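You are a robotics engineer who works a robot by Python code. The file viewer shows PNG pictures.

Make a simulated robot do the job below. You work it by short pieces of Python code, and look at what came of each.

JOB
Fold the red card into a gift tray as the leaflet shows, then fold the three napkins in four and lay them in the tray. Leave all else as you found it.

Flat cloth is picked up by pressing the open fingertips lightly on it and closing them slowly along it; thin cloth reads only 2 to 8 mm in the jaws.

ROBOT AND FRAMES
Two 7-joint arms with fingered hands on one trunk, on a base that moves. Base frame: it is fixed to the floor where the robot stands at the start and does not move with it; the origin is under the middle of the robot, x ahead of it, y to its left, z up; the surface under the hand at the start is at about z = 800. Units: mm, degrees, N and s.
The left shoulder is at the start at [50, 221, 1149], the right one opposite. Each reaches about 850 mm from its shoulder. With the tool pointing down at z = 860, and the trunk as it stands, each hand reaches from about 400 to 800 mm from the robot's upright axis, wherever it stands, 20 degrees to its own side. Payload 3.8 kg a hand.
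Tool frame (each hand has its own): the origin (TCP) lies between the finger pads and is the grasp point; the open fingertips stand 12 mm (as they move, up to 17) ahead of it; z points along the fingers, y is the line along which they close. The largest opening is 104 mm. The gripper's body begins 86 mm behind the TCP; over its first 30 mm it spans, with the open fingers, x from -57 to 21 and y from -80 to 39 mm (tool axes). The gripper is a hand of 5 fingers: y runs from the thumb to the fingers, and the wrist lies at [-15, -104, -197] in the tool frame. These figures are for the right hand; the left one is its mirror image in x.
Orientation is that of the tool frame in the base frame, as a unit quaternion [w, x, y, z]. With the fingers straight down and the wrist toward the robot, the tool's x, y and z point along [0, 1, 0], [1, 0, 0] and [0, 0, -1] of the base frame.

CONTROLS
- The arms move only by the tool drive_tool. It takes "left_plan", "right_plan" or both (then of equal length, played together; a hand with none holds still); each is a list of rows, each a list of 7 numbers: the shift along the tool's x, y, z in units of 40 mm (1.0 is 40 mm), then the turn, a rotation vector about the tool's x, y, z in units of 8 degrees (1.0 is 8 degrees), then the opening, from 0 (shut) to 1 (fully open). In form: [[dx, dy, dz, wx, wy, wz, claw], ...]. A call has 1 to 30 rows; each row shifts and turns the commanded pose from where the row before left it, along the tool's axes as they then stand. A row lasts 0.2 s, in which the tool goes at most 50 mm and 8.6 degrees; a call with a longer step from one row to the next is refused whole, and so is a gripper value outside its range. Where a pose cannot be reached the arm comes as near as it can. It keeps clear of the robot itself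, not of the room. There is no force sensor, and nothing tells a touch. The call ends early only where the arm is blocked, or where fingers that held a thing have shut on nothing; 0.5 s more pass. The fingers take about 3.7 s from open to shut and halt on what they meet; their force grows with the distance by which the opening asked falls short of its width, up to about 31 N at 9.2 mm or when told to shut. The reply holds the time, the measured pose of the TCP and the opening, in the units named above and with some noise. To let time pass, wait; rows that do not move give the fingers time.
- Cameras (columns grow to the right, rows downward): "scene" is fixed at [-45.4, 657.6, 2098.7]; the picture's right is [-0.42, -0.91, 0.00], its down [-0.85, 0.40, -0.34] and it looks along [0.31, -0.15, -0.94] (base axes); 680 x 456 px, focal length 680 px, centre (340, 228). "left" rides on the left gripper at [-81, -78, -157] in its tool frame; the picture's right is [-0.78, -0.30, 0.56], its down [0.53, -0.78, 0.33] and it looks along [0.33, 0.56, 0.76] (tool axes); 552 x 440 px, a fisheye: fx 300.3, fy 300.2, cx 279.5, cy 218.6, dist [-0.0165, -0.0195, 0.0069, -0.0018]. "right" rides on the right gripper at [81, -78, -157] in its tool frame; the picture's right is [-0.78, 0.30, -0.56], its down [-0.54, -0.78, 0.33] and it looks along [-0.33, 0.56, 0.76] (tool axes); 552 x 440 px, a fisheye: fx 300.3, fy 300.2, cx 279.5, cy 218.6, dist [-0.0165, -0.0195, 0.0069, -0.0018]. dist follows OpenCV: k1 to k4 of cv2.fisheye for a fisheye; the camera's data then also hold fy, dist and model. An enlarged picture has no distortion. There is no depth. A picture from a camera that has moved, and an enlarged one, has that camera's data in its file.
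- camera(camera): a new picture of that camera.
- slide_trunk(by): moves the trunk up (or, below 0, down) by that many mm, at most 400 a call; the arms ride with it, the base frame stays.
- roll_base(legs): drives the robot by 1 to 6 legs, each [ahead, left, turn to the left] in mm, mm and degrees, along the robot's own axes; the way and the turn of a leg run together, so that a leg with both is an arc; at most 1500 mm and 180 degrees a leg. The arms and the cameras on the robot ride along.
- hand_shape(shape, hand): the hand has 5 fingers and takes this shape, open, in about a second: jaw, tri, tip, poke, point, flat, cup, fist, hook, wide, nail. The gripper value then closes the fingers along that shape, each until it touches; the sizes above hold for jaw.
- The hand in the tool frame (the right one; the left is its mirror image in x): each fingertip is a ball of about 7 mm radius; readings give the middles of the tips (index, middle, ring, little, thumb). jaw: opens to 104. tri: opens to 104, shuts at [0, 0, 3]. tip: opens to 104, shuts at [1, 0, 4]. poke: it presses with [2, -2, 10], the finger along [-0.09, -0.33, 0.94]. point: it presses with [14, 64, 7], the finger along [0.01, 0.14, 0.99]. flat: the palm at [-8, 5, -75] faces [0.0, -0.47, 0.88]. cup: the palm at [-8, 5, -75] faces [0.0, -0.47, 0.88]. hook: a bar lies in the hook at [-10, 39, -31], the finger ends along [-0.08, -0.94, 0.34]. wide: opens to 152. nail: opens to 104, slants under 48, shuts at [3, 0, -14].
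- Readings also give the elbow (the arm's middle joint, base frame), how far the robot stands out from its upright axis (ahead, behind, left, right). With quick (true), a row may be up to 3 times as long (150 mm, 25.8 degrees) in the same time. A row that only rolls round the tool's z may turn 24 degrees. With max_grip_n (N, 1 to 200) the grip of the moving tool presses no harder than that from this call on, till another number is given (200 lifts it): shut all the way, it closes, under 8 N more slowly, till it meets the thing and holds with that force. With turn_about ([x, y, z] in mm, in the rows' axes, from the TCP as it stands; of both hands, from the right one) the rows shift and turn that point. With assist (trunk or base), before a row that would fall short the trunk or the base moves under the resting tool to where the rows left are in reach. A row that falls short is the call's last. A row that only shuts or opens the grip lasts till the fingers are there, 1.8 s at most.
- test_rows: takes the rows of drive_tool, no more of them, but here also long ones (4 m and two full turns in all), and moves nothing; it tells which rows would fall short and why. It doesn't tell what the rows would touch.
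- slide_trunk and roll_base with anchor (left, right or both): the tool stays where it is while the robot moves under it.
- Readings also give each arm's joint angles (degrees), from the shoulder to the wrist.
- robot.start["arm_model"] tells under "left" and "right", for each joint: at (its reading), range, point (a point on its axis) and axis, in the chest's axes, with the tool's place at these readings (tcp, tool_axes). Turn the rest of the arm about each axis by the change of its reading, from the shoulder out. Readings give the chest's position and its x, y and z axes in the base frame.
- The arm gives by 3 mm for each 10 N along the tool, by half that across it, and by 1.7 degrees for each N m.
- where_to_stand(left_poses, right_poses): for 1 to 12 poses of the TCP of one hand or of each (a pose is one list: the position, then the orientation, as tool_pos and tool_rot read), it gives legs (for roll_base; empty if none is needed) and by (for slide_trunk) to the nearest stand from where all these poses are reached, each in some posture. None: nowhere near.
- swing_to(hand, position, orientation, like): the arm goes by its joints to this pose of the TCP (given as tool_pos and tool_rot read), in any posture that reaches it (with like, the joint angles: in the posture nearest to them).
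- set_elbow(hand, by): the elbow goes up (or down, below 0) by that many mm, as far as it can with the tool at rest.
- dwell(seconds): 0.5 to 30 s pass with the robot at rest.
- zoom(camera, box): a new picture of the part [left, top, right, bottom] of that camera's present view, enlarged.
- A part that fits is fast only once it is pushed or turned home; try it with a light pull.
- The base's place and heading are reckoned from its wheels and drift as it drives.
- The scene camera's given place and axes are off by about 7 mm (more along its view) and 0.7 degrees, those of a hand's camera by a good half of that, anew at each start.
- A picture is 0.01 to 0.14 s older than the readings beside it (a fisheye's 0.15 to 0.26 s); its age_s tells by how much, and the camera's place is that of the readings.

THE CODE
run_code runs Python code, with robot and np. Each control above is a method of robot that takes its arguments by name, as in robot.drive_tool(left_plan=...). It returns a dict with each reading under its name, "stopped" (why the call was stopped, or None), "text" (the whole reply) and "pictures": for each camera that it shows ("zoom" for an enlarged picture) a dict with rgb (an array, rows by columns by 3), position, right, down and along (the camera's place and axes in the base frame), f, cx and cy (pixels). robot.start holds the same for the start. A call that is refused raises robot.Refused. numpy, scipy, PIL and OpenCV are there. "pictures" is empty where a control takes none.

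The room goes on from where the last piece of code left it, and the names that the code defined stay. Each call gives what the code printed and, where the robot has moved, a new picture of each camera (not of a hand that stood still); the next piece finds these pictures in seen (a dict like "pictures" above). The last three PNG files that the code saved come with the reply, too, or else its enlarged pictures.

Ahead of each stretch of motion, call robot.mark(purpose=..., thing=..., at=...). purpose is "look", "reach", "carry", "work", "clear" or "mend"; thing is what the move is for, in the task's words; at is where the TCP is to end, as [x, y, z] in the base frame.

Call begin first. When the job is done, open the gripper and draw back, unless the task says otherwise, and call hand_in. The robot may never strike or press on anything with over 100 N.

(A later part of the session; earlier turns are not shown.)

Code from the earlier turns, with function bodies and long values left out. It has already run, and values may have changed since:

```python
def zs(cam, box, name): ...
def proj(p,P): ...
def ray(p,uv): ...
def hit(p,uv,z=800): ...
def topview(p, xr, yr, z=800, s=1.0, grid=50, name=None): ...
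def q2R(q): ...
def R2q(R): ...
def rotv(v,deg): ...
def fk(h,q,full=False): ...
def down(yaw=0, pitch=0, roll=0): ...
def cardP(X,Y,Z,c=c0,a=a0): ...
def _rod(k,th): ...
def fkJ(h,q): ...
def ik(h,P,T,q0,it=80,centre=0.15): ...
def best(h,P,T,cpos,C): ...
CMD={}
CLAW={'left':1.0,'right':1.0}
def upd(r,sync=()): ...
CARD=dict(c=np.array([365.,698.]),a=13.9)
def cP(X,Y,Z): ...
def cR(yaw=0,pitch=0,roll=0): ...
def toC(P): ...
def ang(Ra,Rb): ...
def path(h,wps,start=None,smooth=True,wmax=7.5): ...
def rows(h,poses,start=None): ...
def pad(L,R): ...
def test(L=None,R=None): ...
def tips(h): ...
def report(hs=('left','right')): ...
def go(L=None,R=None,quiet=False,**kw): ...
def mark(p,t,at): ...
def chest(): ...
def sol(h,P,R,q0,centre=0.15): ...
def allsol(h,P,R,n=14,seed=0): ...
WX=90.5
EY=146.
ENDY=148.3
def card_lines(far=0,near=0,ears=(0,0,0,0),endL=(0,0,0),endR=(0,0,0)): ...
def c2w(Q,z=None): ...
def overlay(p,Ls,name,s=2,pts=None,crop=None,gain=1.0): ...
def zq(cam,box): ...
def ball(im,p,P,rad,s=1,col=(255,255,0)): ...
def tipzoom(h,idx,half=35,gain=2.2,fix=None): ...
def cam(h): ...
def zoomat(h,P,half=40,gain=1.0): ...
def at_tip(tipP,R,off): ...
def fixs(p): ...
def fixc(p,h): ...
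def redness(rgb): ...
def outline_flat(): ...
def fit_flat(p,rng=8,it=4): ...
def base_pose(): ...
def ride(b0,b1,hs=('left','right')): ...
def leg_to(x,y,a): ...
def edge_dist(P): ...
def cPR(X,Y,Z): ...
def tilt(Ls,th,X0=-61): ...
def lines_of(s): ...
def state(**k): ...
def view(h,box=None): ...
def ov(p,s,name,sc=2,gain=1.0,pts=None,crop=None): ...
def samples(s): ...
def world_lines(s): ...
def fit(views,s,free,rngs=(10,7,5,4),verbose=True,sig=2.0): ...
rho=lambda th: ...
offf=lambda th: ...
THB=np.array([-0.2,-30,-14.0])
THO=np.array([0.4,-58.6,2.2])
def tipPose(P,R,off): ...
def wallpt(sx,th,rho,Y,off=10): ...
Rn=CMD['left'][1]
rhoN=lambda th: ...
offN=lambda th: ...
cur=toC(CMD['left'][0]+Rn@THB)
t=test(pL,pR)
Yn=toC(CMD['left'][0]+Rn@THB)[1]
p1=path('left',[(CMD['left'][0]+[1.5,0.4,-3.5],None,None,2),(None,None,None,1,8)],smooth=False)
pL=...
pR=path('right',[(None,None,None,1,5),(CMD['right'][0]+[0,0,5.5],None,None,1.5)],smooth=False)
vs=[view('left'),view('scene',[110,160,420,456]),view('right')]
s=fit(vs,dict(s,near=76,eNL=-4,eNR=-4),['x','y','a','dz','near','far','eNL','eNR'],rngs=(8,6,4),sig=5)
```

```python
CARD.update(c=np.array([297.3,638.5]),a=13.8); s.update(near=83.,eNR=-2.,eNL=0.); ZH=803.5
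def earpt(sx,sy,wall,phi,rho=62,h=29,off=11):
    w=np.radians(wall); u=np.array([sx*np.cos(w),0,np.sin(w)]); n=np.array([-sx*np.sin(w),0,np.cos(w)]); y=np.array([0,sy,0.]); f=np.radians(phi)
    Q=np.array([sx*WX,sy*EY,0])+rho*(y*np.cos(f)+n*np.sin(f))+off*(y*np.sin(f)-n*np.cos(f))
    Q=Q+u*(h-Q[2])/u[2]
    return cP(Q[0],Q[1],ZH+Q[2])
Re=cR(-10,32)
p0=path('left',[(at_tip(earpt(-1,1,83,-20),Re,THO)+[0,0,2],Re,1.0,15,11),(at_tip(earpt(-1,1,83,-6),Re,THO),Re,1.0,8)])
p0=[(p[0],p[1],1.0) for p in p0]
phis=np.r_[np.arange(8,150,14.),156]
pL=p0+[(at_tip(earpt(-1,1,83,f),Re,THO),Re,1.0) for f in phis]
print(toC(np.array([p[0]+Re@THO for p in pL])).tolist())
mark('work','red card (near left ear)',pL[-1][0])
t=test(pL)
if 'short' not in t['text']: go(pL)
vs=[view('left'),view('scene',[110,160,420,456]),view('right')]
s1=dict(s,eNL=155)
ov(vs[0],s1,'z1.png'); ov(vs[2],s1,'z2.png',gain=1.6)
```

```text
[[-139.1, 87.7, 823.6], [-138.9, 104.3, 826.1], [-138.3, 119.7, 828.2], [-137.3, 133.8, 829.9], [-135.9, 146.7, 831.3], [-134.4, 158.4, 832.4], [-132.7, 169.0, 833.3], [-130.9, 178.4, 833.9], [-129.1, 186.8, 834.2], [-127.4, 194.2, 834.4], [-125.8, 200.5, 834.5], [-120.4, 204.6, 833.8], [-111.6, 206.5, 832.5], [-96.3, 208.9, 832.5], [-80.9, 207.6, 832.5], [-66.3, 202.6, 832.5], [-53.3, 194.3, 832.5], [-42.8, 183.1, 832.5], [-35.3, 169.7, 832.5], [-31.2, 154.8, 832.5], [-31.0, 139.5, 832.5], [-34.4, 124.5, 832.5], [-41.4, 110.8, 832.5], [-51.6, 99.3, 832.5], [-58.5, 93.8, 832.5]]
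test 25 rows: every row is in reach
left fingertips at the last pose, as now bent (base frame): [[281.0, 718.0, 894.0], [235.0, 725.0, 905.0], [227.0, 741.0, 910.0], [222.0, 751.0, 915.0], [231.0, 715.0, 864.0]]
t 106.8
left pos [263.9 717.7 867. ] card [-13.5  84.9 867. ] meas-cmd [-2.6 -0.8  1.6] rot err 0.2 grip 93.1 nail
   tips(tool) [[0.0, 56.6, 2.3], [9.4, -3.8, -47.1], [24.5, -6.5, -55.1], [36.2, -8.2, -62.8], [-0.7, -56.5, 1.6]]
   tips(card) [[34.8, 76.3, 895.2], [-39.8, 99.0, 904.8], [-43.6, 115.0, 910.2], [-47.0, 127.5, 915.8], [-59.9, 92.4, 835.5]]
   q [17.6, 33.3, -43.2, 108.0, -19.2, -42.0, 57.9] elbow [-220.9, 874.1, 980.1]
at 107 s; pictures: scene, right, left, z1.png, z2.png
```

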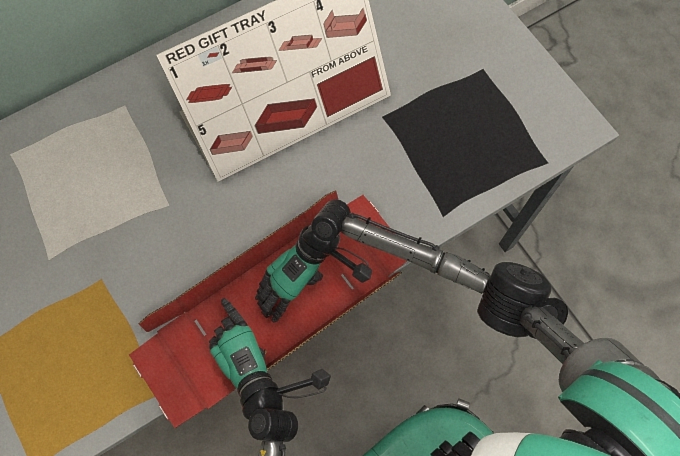

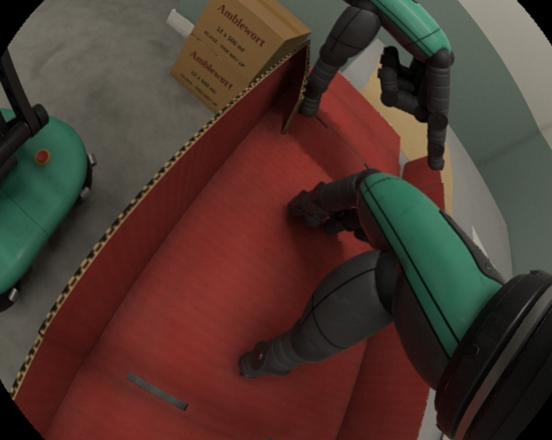

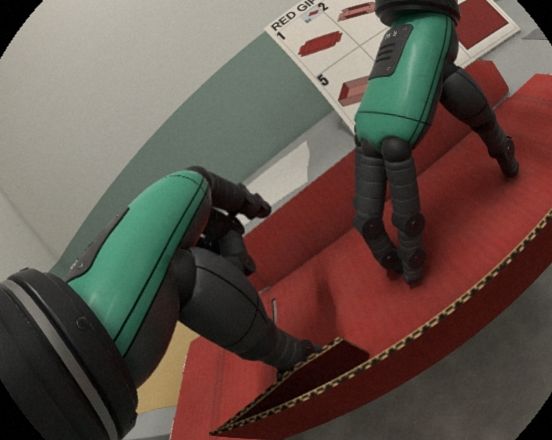

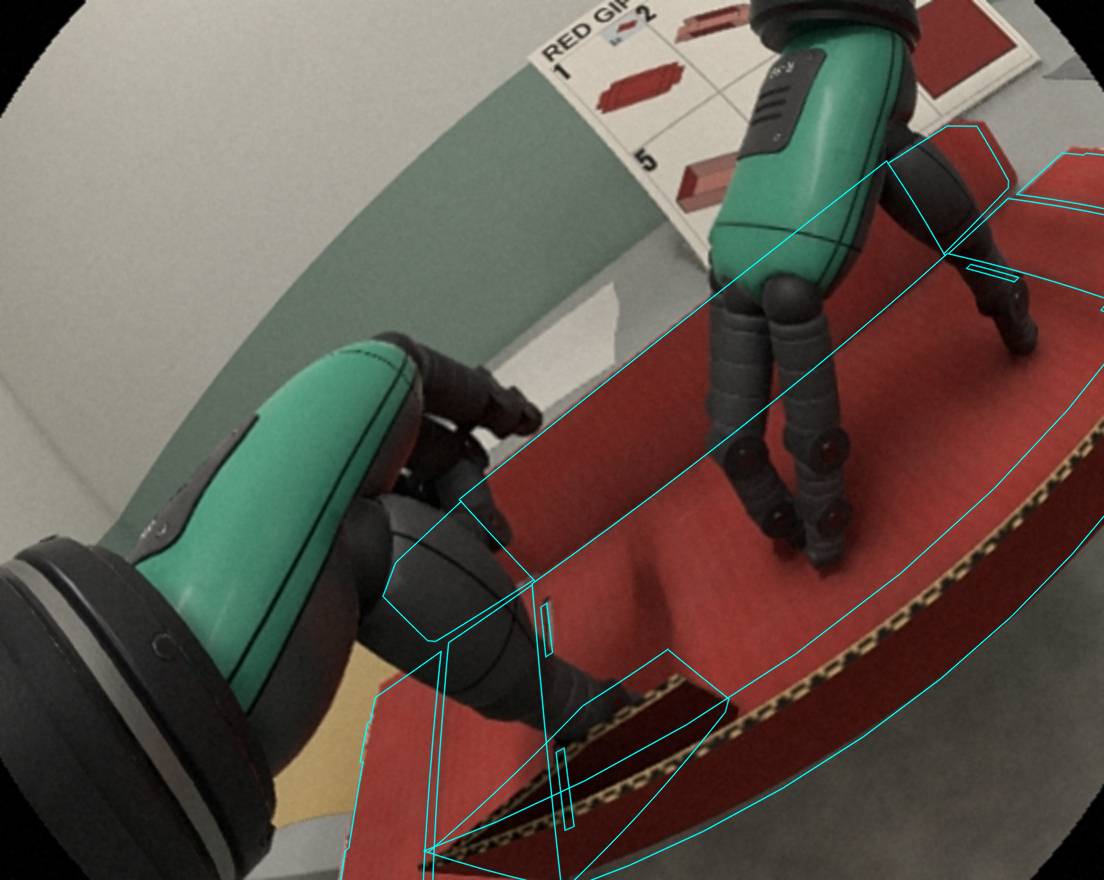

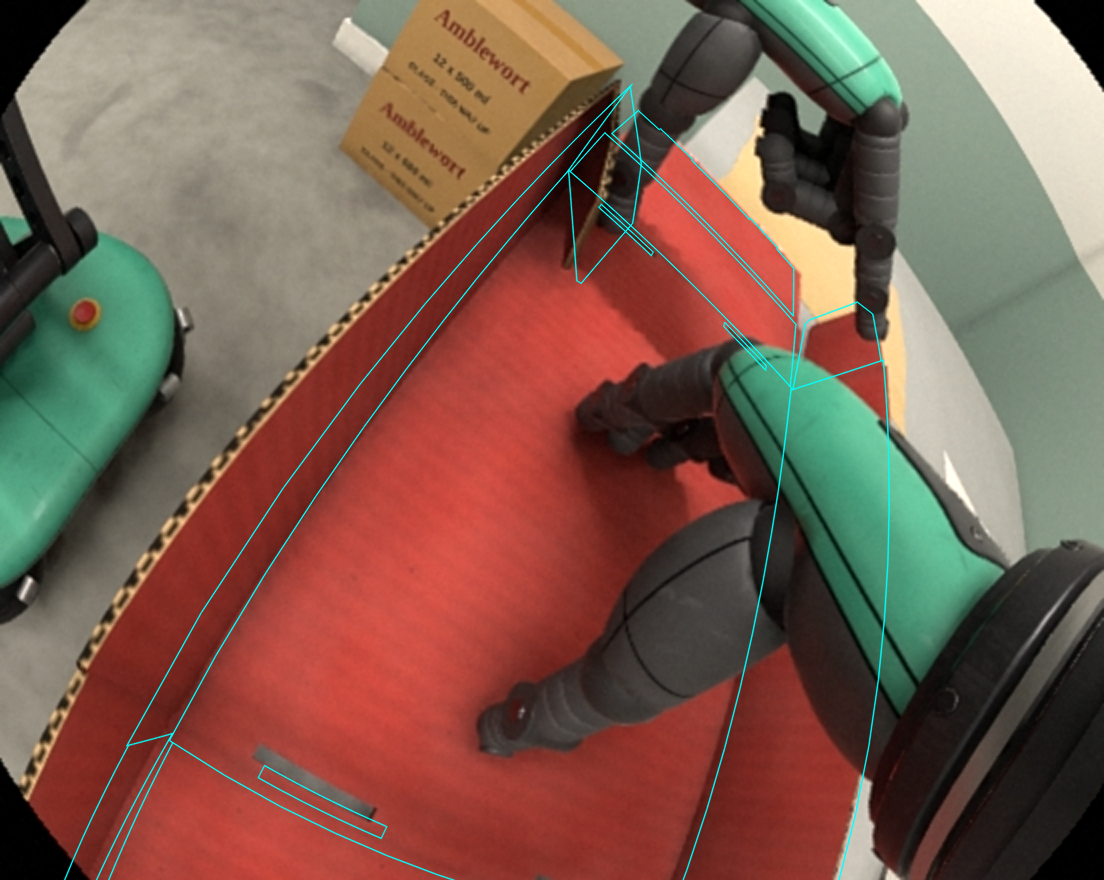

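```python
s1=fit(vs,dict(s,near=70,eNL=150,eNR=-2),['x','y','a','dz','near','eNL'],rngs=(8,6,4),sig=5)
pL=[(CMD['left'][0],Re,1.0)]*4+[(at_tip(earpt(-1,1,76,f),Re,THO),Re,1.0) for f in (140,125,110,95,80,68)]
mark('clear','red card (near left ear)',pL[-1][0]); go(pL)
vs=[view('left'),view('scene',[110,160,420,456]),view('right')]
s1=fit(vs,dict(s1,near=74,eNL=85),['x','y','a','dz','near','eNL'],rngs=(10,8,6,4),sig=5)
ov(vs[0],s1,'z1.png'); ov(vs[2],s1,'z2.png',gain=1.6)
```

```text
{'x': 298.1, 'y': 638.2, 'a': 12.4, 'dz': 2.8, 'near': 76.5, 'eNL': 152.7} off [[0.0, -1.3, 0.8], [1.7, 1.8, -3.2], [-1.8, 3.5, 0.1]] n [134, 274, 135] med 0.43
t 109.3
left pos [258.6 805.8 866.7] card [  2.3 171.7 866.7] meas-cmd [-2.9  0.4  1.3] rot err 0.2 grip 101.8 nail
   tips(tool) [[0.0, 56.6, 2.3], [9.4, -3.8, -47.1], [24.5, -6.5, -55.1], [36.2, -8.2, -62.8], [-0.2, -59.8, 1.4]]
   tips(card) [[50.7, 163.1, 894.9], [-23.9, 185.8, 904.5], [-27.7, 201.8, 909.9], [-31.2, 214.3, 915.5], [-46.8, 180.3, 833.6]]
   q [17.3, 45.2, -38.8, 106.5, -10.9, -32.6, 59.6] elbow [-242.0, 921.1, 1015.0]
{'x': 296.9, 'y': 641.3, 'a': 12.4, 'dz': 2.4, 'near': 76.2, 'eNL': 85.1} off [[-0.7, 0.3, 0.8], [3.0, -1.4, -3.2], [-0.4, 0.2, 0.0]] n [141, 286, 144] med 0.46
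at 109 s; pictures: scene, right, left, z1.png, z2.png
```

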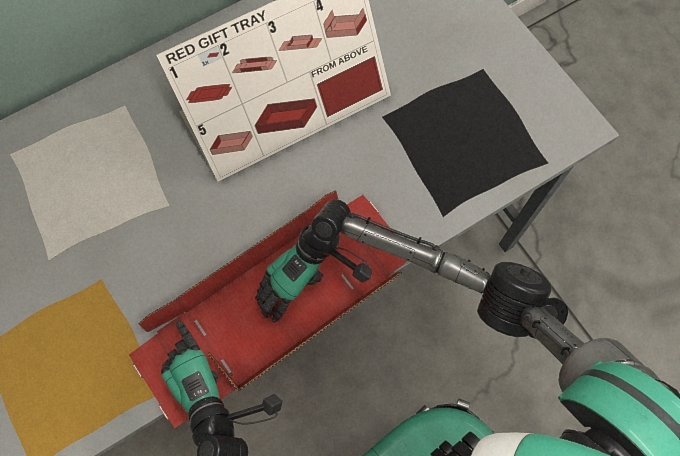

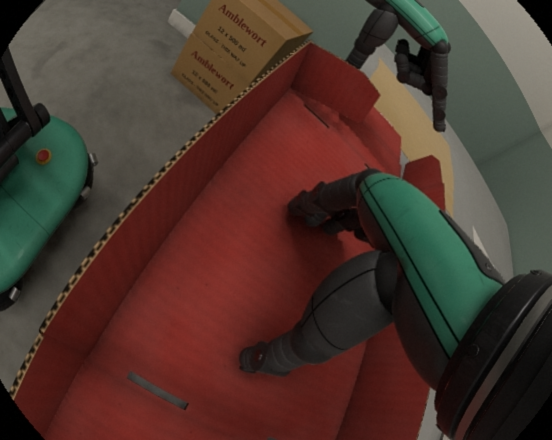

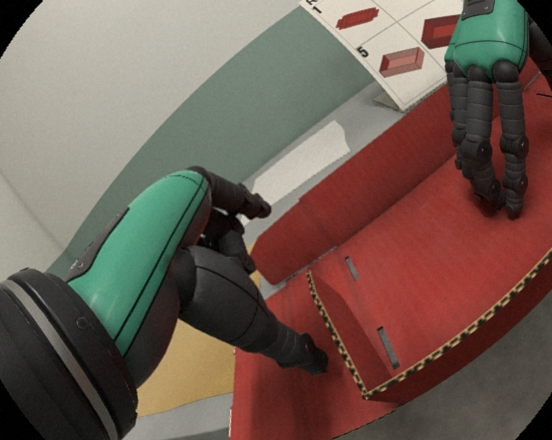

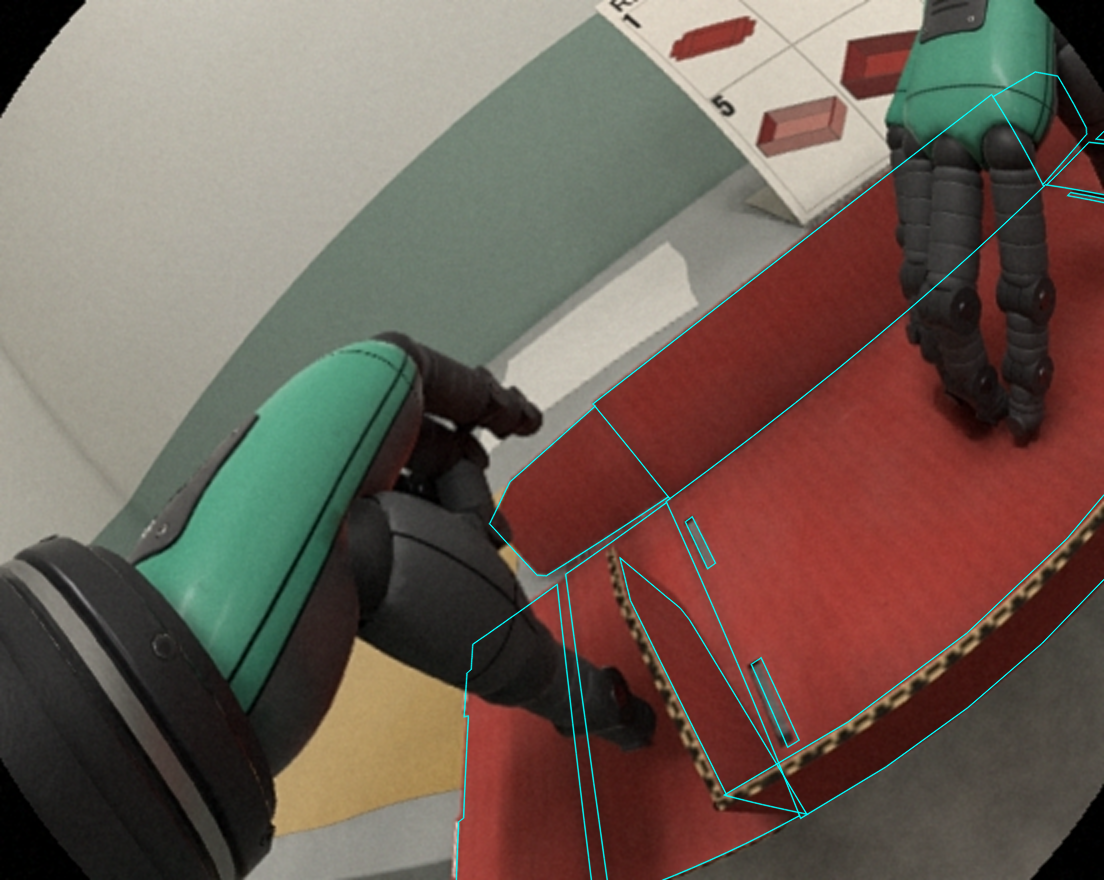

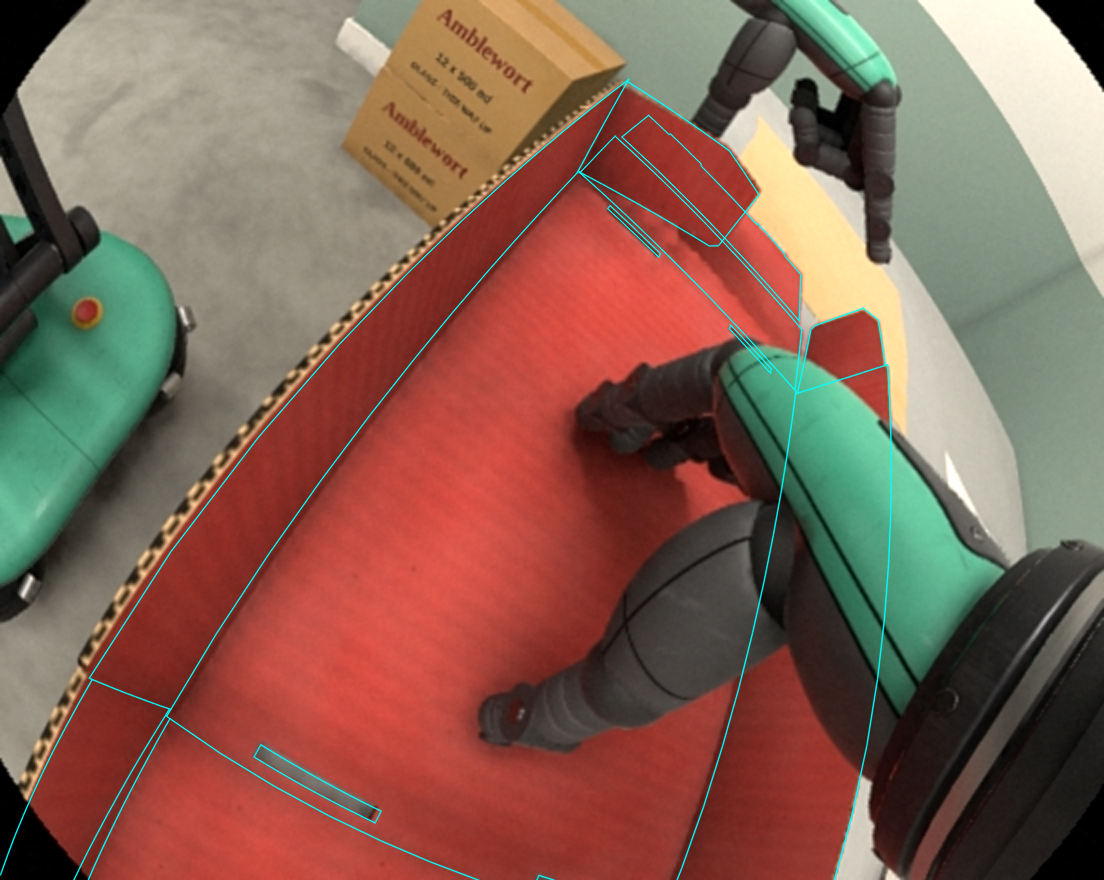

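```python
s=s1; CARD.update(c=np.array([297.5,640.]),a=12.4)
Re=cR(-9,32)
p0=path('left',[(at_tip(cP(30,245,834),Re,THO),Re,1.0,30),(at_tip(cP(95,258,833),Re,THO),Re,1.0,30),(at_tip(cP(132,238,832),Re,THO),Re,1.0,25),(at_tip(earpt(1,1,80,-14,h=27),Re,THO),Re,1.0,15)])
phis=np.r_[np.arange(0,150,14.),152,161]
pL=p0+[(at_tip(earpt(1,1,79,f,h=27,off=np.interp(f,[0,150],[12,9])),Re,THO),Re,1.0) for f in phis]
mark('work','red card (far left ear)',pL[-1][0])
t=test(pL)
if 'short' not in t['text']: go(pL)
vs=[view('left'),view('scene',[110,160,420,456]),view('right')]
s1=fit(vs,dict(s,far=76,eFL=152),['x','y','a','dz','far','eFL'],rngs=(8,6,4),sig=5)
ov(vs[0],s1,'z1.png'); ov(vs[1],s1,'z2.png')
```

```text
test 25 rows: every row is in reach
left fingertips at the last pose, as now bent (base frame): [[439.0, 747.0, 893.0], [361.0, 751.0, 903.0], [353.0, 767.0, 908.0], [348.0, 778.0, 913.0], [340.0, 741.0, 831.0]]
t 115.1
left pos [389.  743.8 864.4] card [111.7  81.7 864.4] meas-cmd [-2.5 -1.2  1. ] rot err 0.3 grip 91.3 nail
   tips(tool) [[0.0, 56.6, 2.3], [9.4, -3.8, -47.1], [24.5, -6.5, -55.1], [36.2, -8.2, -62.8], [-0.7, -55.3, 2.0]]
   tips(card) [[160.1, 73.8, 892.6], [85.2, 95.3, 902.3], [81.1, 111.3, 907.7], [77.5, 123.7, 913.3], [66.4, 88.4, 833.2]]
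   q [38.6, 22.3, -47.9, 77.3, -9.6, -30.9, 53.4] elbow [-117.1, 847.3, 1005.0]
{'x': 300.1, 'y': 641.9, 'a': 12.6, 'dz': 0.7, 'far': 74.5, 'eFL': 144.6} off [[1.2, 0.2, -0.2], [-0.7, -1.4, -1.0], [-4.2, 0.4, 1.9]] n [67, 224, 124] med 0.4
at 115 s; pictures: scene, left, z1.png, z2.png
```

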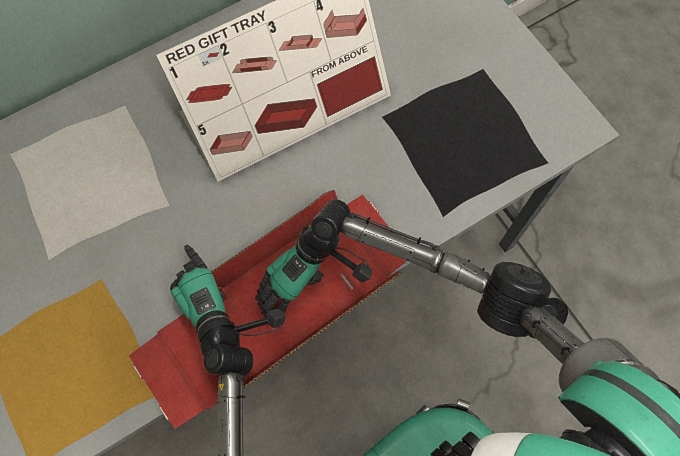

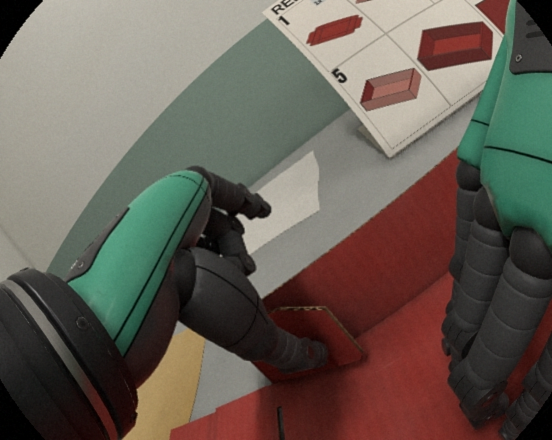

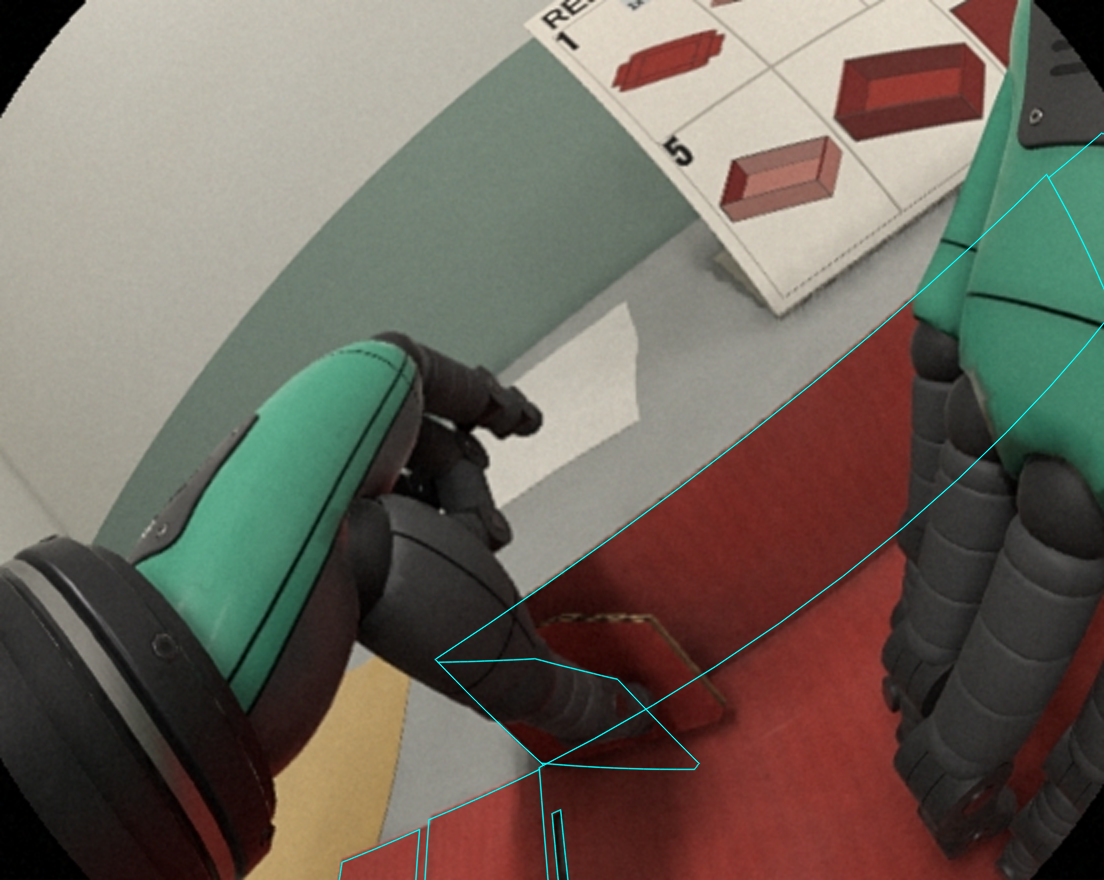

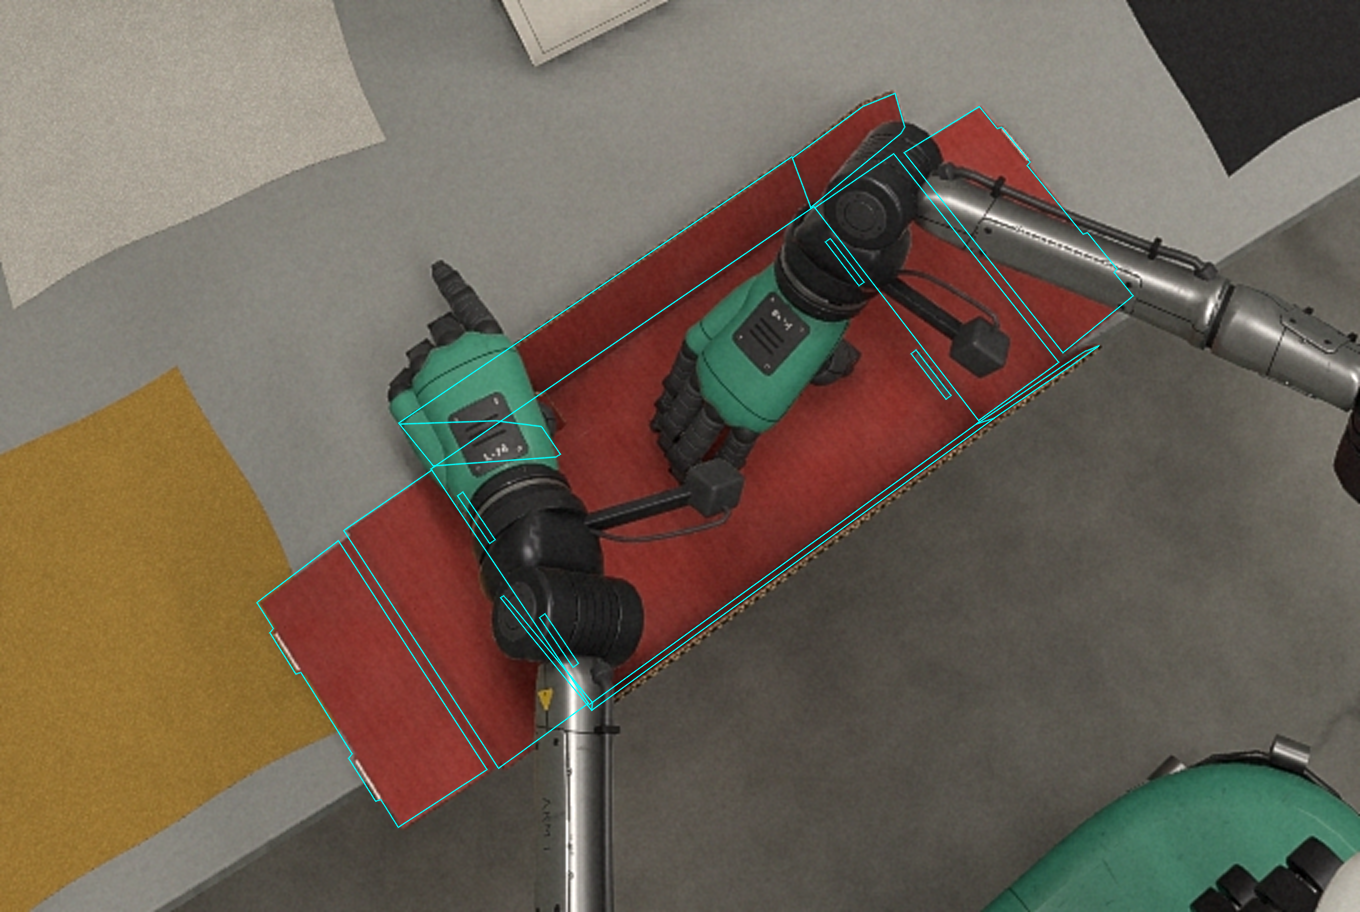

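```python
pL=[(CMD['left'][0],Re,1.0)]*3+[(at_tip(earpt(1,1,76,f,h=27),Re,THO),Re,1.0) for f in (144,128,112,96,80,66)]
mark('clear','red card (far left ear)',pL[-1][0]); go(pL,quiet=True)
vs=[view('left'),view('scene',[110,160,420,456]),view('right')]
s=fit(vs,dict(s1,far=75,eFL=88),['x','y','a','dz','far','eFL','near','eNL'],rngs=(8,6,4),sig=5)
ov(vs[0],s,'z2.png')
Rk=cR(-6,36); TH7=np.array([0,-43.,-4.])
pL=path('left',[(at_tip(cP(-20,235,842),Rk,THO),Rk,0.9,35),(at_tip(cP(-100,258,835),Rk,TH7),Rk,0.7,30),(at_tip(cP(-114,258,812),Rk,TH7),Rk,0.7,14),(at_tip(cP(-112,258,788),Rk,TH7),Rk,0.7,10)])
mark('reach','red card (left end flap)',pL[-1][0])
t=test(pL)
if 'short' not in t['text']: go(pL)
vs=[view('left'),view('scene',[110,160,420,456]),view('right')]
s=fit(vs,s,['x','y','a','dz','far','eFL','near','eNL'],rngs=(8,6,4),sig=5)
sl=fit(vs[:1],s,['x','y','dz'],rngs=(8,6,4),sig=0.3)
ov(vs[0],sl,'z1.png',pts=tips('left')); ov(vs[1],s,'z3.png')
```

```text
{'x': 300.2, 'y': 642.6, 'a': 12.5, 'dz': 0.7, 'far': 72.7, 'eFL': 84.1, 'near': 76.9, 'eNL': 83.4} off [[1.6, 0.7, 0.1], [-1.4, -2.3, -2.0], [-5.0, -0.6, 1.5]] n [91, 251, 114] med 0.34
test 12 rows: every row is in reach
left fingertips at the last pose, as now bent (base frame): [[215.0, 877.0, 843.0], [136.0, 877.0, 847.0], [127.0, 892.0, 852.0], [121.0, 903.0, 857.0], [121.0, 867.0, 775.0]]
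t 120.5
left pos [167.3 871.7 811.1] card [-77.4 254.3 811.1] meas-cmd [-2.3 -0.4  1.1] rot err 0.2 grip 74.9 nail
   tips(tool) [[0.8, 43.0, 4.4], [9.4, -3.8, -47.1], [24.5, -6.5, -55.1], [37.2, -7.6, -61.6], [-0.6, -45.2, 3.1]]
   tips(card) [[-40.2, 251.0, 832.8], [-107.0, 266.8, 847.0], [-112.2, 282.5, 851.9], [-115.6, 295.6, 856.6], [-112.0, 257.5, 782.0]]
   q [-13.3, 41.8, -13.8, 107.4, -33.2, -14.1, 70.5] elbow [-347.9, 888.0, 1002.0]
{'x': 295.8, 'y': 640.9, 'a': 12.4, 'dz': 3.5, 'far': 73.2, 'eFL': 82.8, 'near': 76.5, 'eNL': 81.0} off [[-0.6, -0.8, 1.4], [3.0, 0.7, -4.0], [-0.7, 2.5, -1.4]] n [163, 273, 116] med 0.43
{'x': 294.9, 'y': 639.8, 'dz': 4.9} off [[-0.0, -0.0, -0.0]] n [163] med 0.4
at 121 s; pictures: scene, left, z2.png, z1.png, z3.png
```

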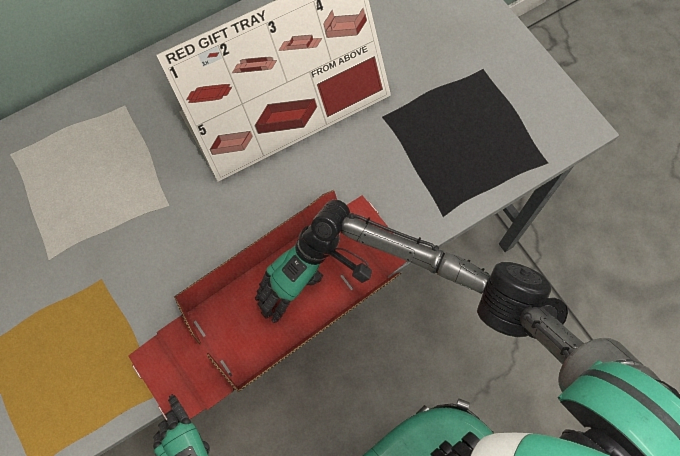

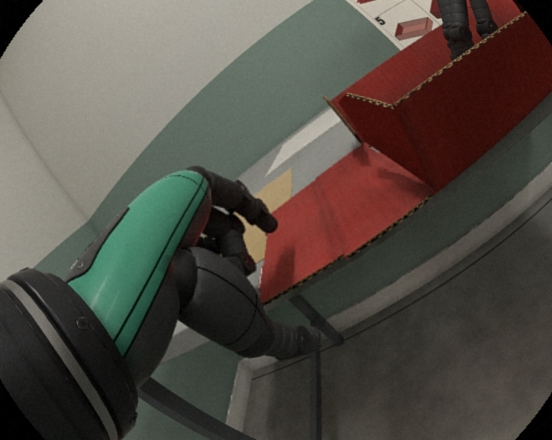

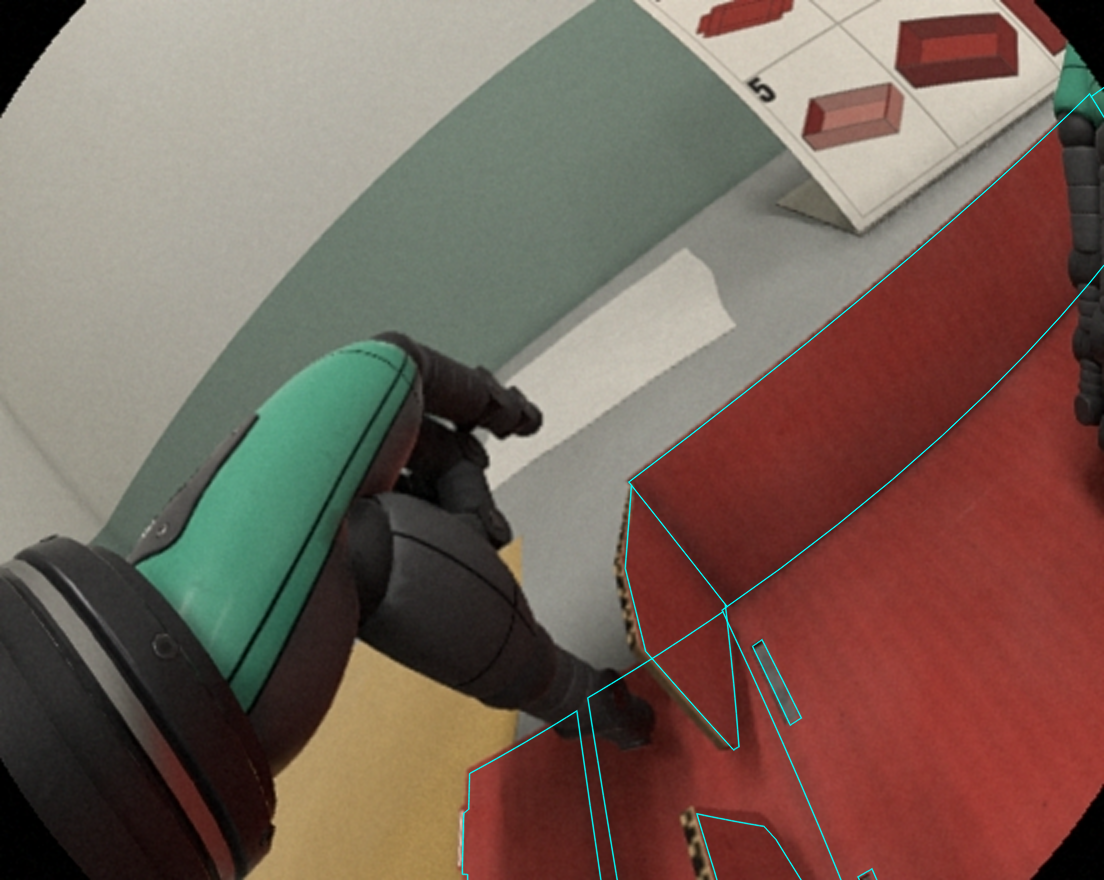

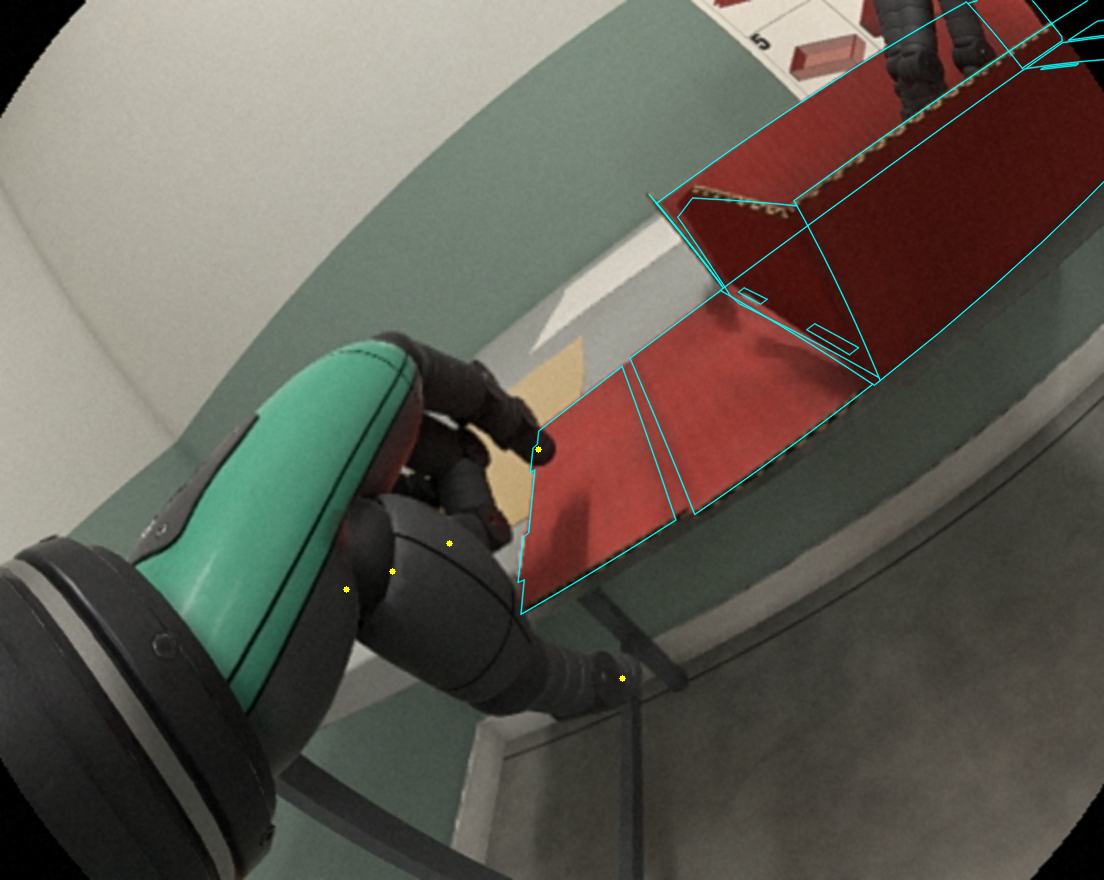

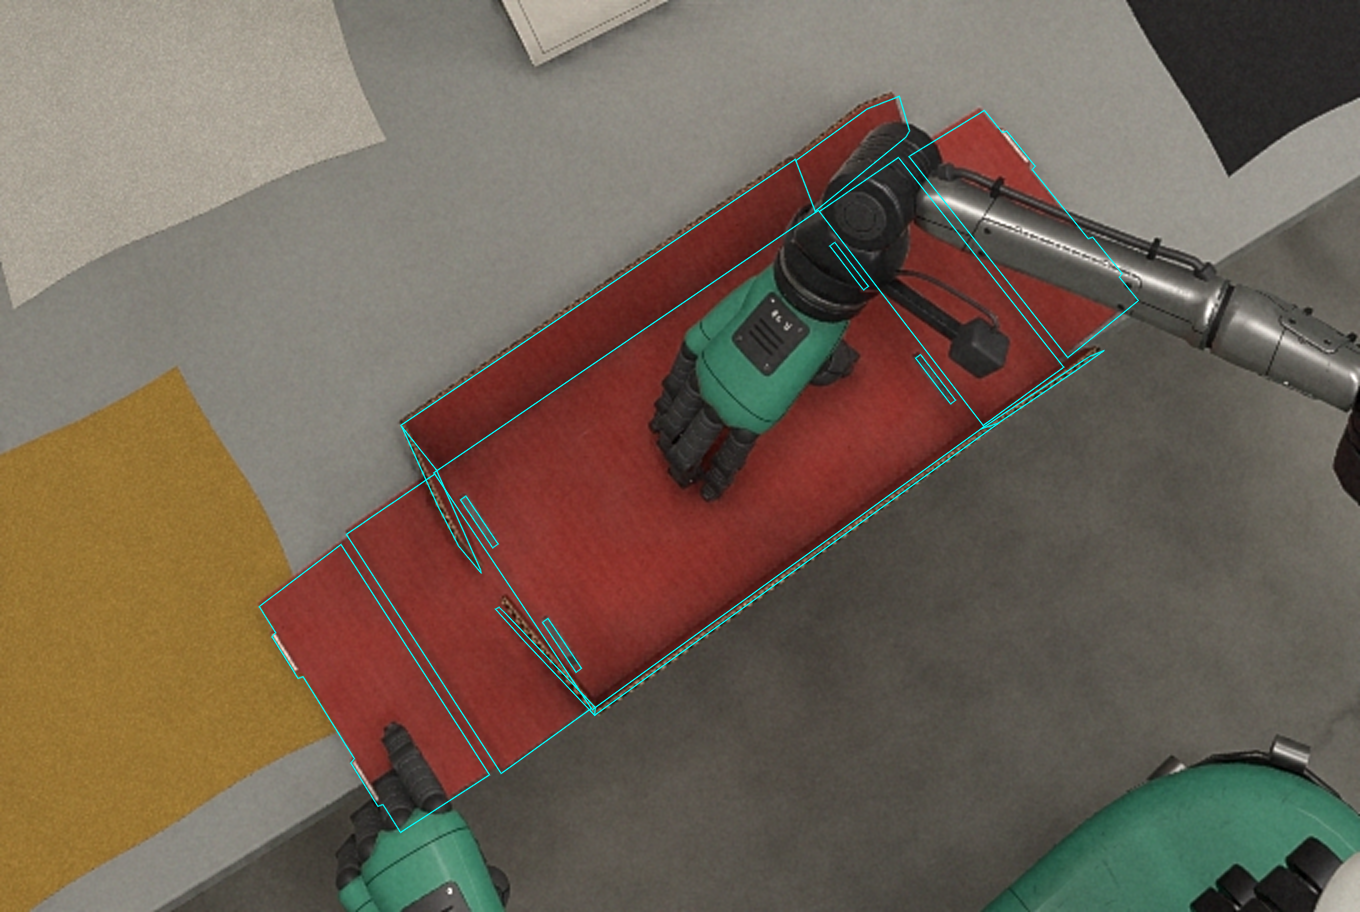

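```python
CARD.update(c=np.array([295.2,640.]),a=12.4); ZH=804.5
TH7=np.array([-0.6,-45.2,3.1]); Rk=CMD['left'][1]
def flappt(sy,al,rho,X,off=11.5,dz=-8):
    a=np.radians(al); return cP(X,sy*(ENDY+rho*np.cos(a)+off*np.sin(a)),ZH-1.5+rho*np.sin(a)-off*np.cos(a)+dz)
p0=path('left',[(at_tip(cP(-71,258,781),Rk,TH7),Rk,None,12)])
arc=[(at_tip(flappt(1,al,110,-71),Rk,TH7),Rk,0.7) for al in np.arange(3,58,6.)]
mark('work','red card (left end flap)',arc[-1][0])
t=test(p0+arc)
if 'short' not in t['text']: go(p0+arc)
vs=[view('left'),view('scene',[110,160,420,456]),view('right')]
s=fit(vs,dict(s,L0=52,L1=3,L2=3),['x','y','a','dz','L0','L1','L2'],rngs=(10,8,6,4),sig=5)
ov(vs[0],s,'z1.png',pts=tips('left')); ov(vs[2],s,'z2.png',gain=1.5)
```

```text
test 14 rows: every row is in reach
left fingertips at the last pose, as now bent (base frame): [[249.0, 845.0, 934.0], [180.0, 847.0, 947.0], [171.0, 862.0, 952.0], [165.0, 873.0, 957.0], [177.0, 837.0, 883.0]]
t 123.9
left pos [210.8 841.6 911. ] card [-39.1 215.  911. ] meas-cmd [-2.7 -0.4  0.9] rot err 0.4 grip 72.4 nail
   tips(tool) [[0.8, 43.0, 4.4], [9.4, -3.8, -47.1], [24.5, -6.5, -55.1], [37.2, -7.6, -61.6], [-0.3, -43.7, 2.3]]
   tips(card) [[-1.9, 211.6, 932.7], [-68.7, 227.5, 947.0], [-73.9, 243.2, 951.9], [-77.2, 256.4, 956.6], [-73.0, 218.6, 883.5]]
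   q [3.4, 55.0, -26.2, 119.2, -14.4, -32.8, 66.4] elbow [-298.0, 945.0, 1043.9]
{'x': 294.3, 'y': 635.2, 'a': 11.0, 'dz': 3.2, 'L0': 50.2, 'L1': 0.6, 'L2': 11.7} off [[-1.7, -1.3, 1.6], [5.1, 3.4, -5.0], [1.8, 1.8, -1.4]] n [167, 271, 133] med 0.48
at 124 s; pictures: scene, left, z1.png, z2.png
```

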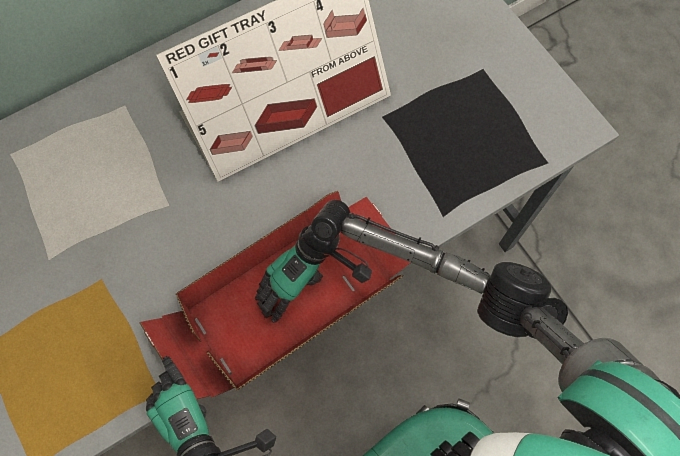

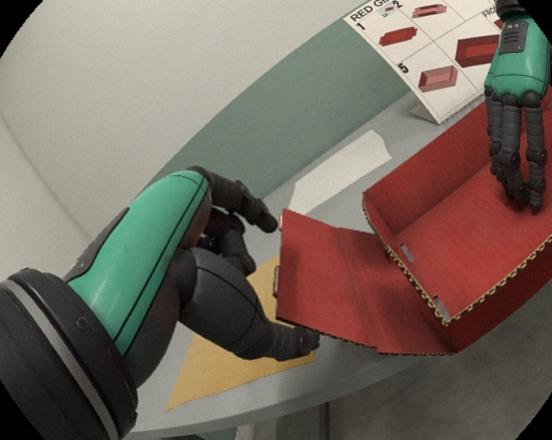

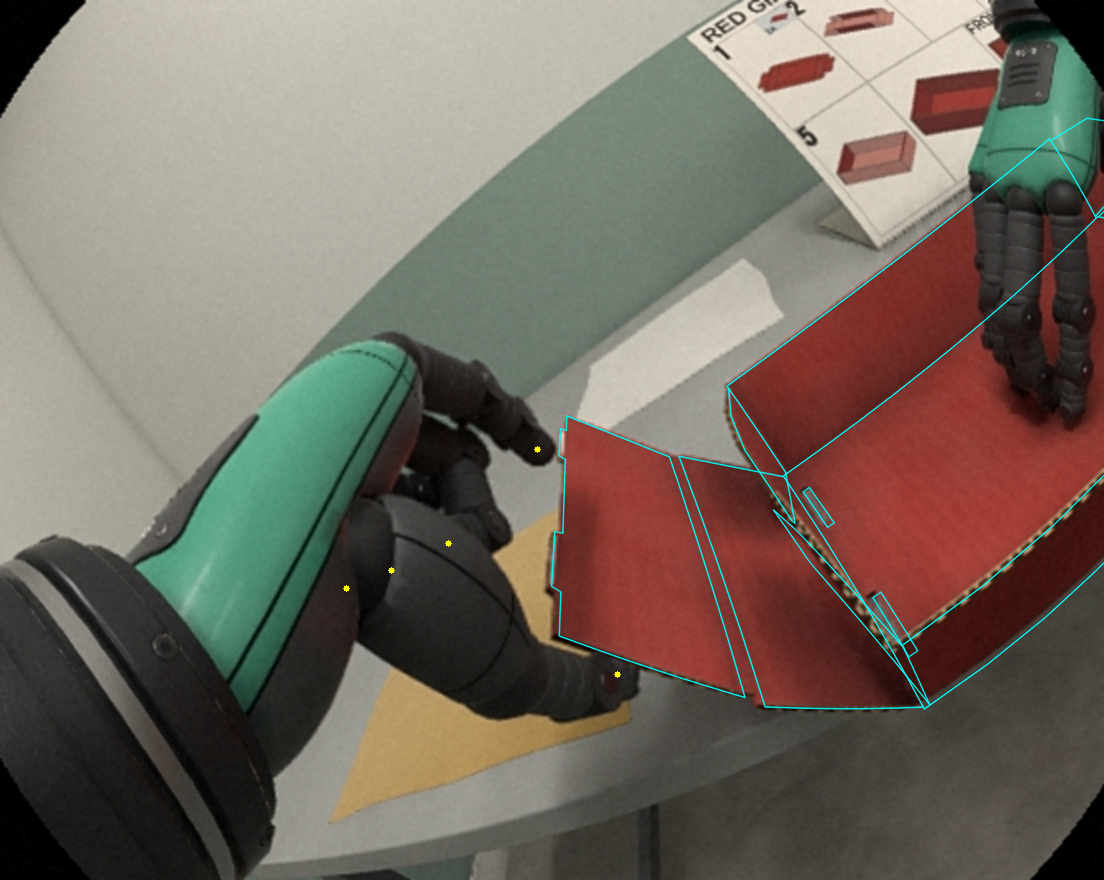

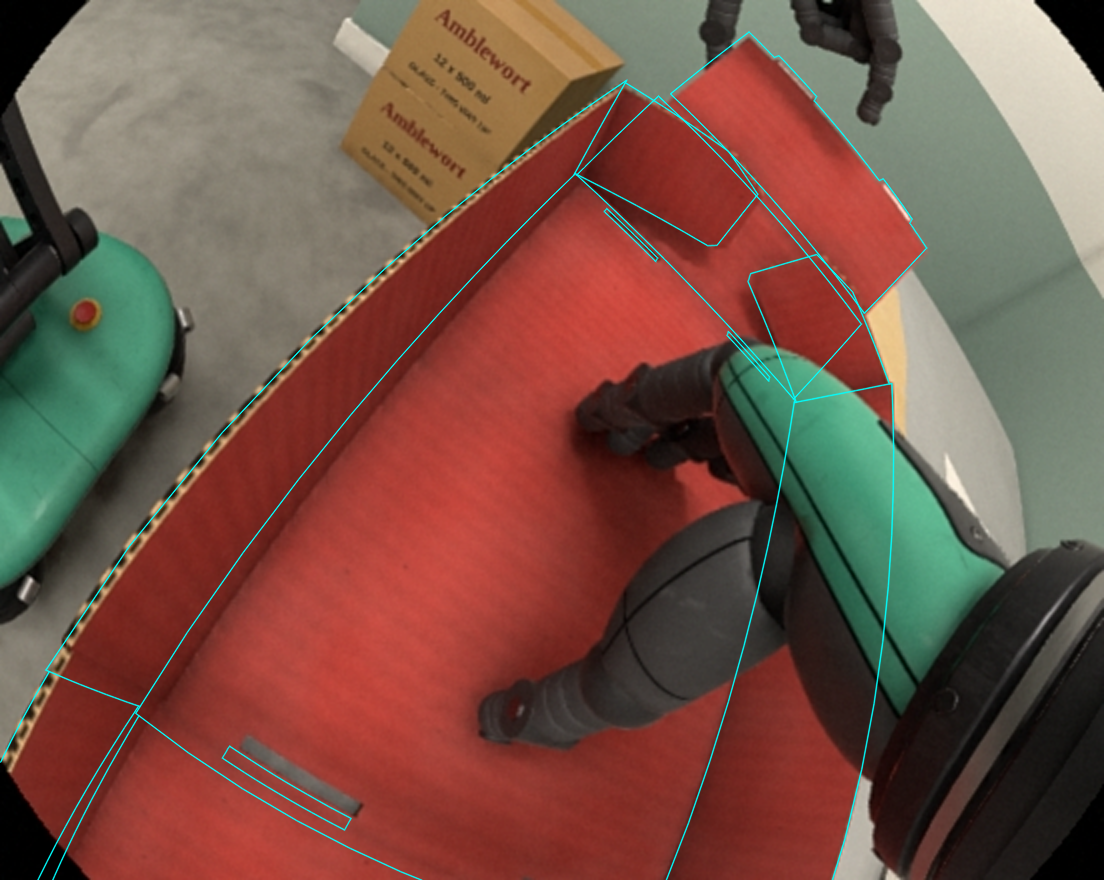

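```python
cX=cP(1,0,0)-cP(0,0,0); cY=cP(0,1,0)-cP(0,0,0)
P0=CMD['left'][0]
pL=path('left',[(at_tip(flappt(1,44,110,-78),Rk,TH7),None,None,10),(at_tip(flappt(1,42,112,-108),Rk,TH7)+[0,0,12],None,None,15)])
mark('clear','red card (left end flap)',pL[-1][0]); go(pL,quiet=True)
mark('reach','red card (left end flap)',cP(-10,310,890))
r=robot.hand_shape(shape='jaw',hand='left'); upd(r); CLAW['left']=1.0
vs=[view('left'),view('scene',[110,160,420,456]),view('right')]
s=fit(vs,dict(s,L0=40,L1=1,L2=6),['x','y','a','dz','L0','L1','L2'],rngs=(12,9,6,4),sig=5)
CARD.update(c=np.array([299.,639.]),a=s['a'])
Rj=cR(-90,18)
pL=path('left',[(cP(-60,290,925),cR(-45,28),0.7,20),(cP(-10,318,905),Rj,0.5,20)])
pL=[(p[0],p[1],0.5) for p in pL]
t=test(pL)
if 'short' not in t['text']: go(pL)
vs=[view('left'),view('scene',[90,160,420,456]),view('right')]
s=fit(vs,s,['x','y','a','dz','L0','L1','L2'],rngs=(10,8,6,4),sig=5)
sl=fit(vs[:1],s,['x','y','dz'],rngs=(8,6,4),sig=0.3)
ov(vs[0],sl,'z1.png',pts=tips('left')); ov(vs[2],s,'z2.png',gain=1.5)
```

```text
{'x': 294.5, 'y': 637.2, 'a': 11.0, 'dz': 3.4, 'L0': 20.8, 'L1': -12.9, 'L2': 49.1} off [[-1.4, -1.4, 1.5], [4.7, 1.6, -4.7], [0.8, 4.0, -1.2]] n [129, 253, 94] med 0.49
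test 13 rows: left hand would fall short: row 13 (row 13: the arm is stretched; short by 8.0 mm and 3.0 degrees; the last pose is in reach with the trunk moved by -150.0 mm; with assist the robot looks for a place from which the rows are in reach)
left fingertips at the last pose, as now bent (base frame): [[231.0, 892.0, 922.0], [248.0, 894.0, 921.0], [265.0, 899.0, 925.0], [277.0, 912.0, 941.0], [216.0, 1003.0, 887.0]]
{'x': 294.2, 'y': 636.9, 'a': 11.0, 'dz': 3.3, 'L0': 21.1, 'L1': -10.5, 'L2': 45.5} off [[-1.6, -1.4, 1.5], [5.1, 1.7, -4.9], [1.2, 3.9, -1.3]] n [130, 248, 93] med 0.48
{'x': 292.2, 'y': 635.4, 'dz': 5.1} off [[0.0, -0.0, -0.0]] n [130] med 0.57
at 128 s; pictures: scene, right, left, z1.png, z2.png
```

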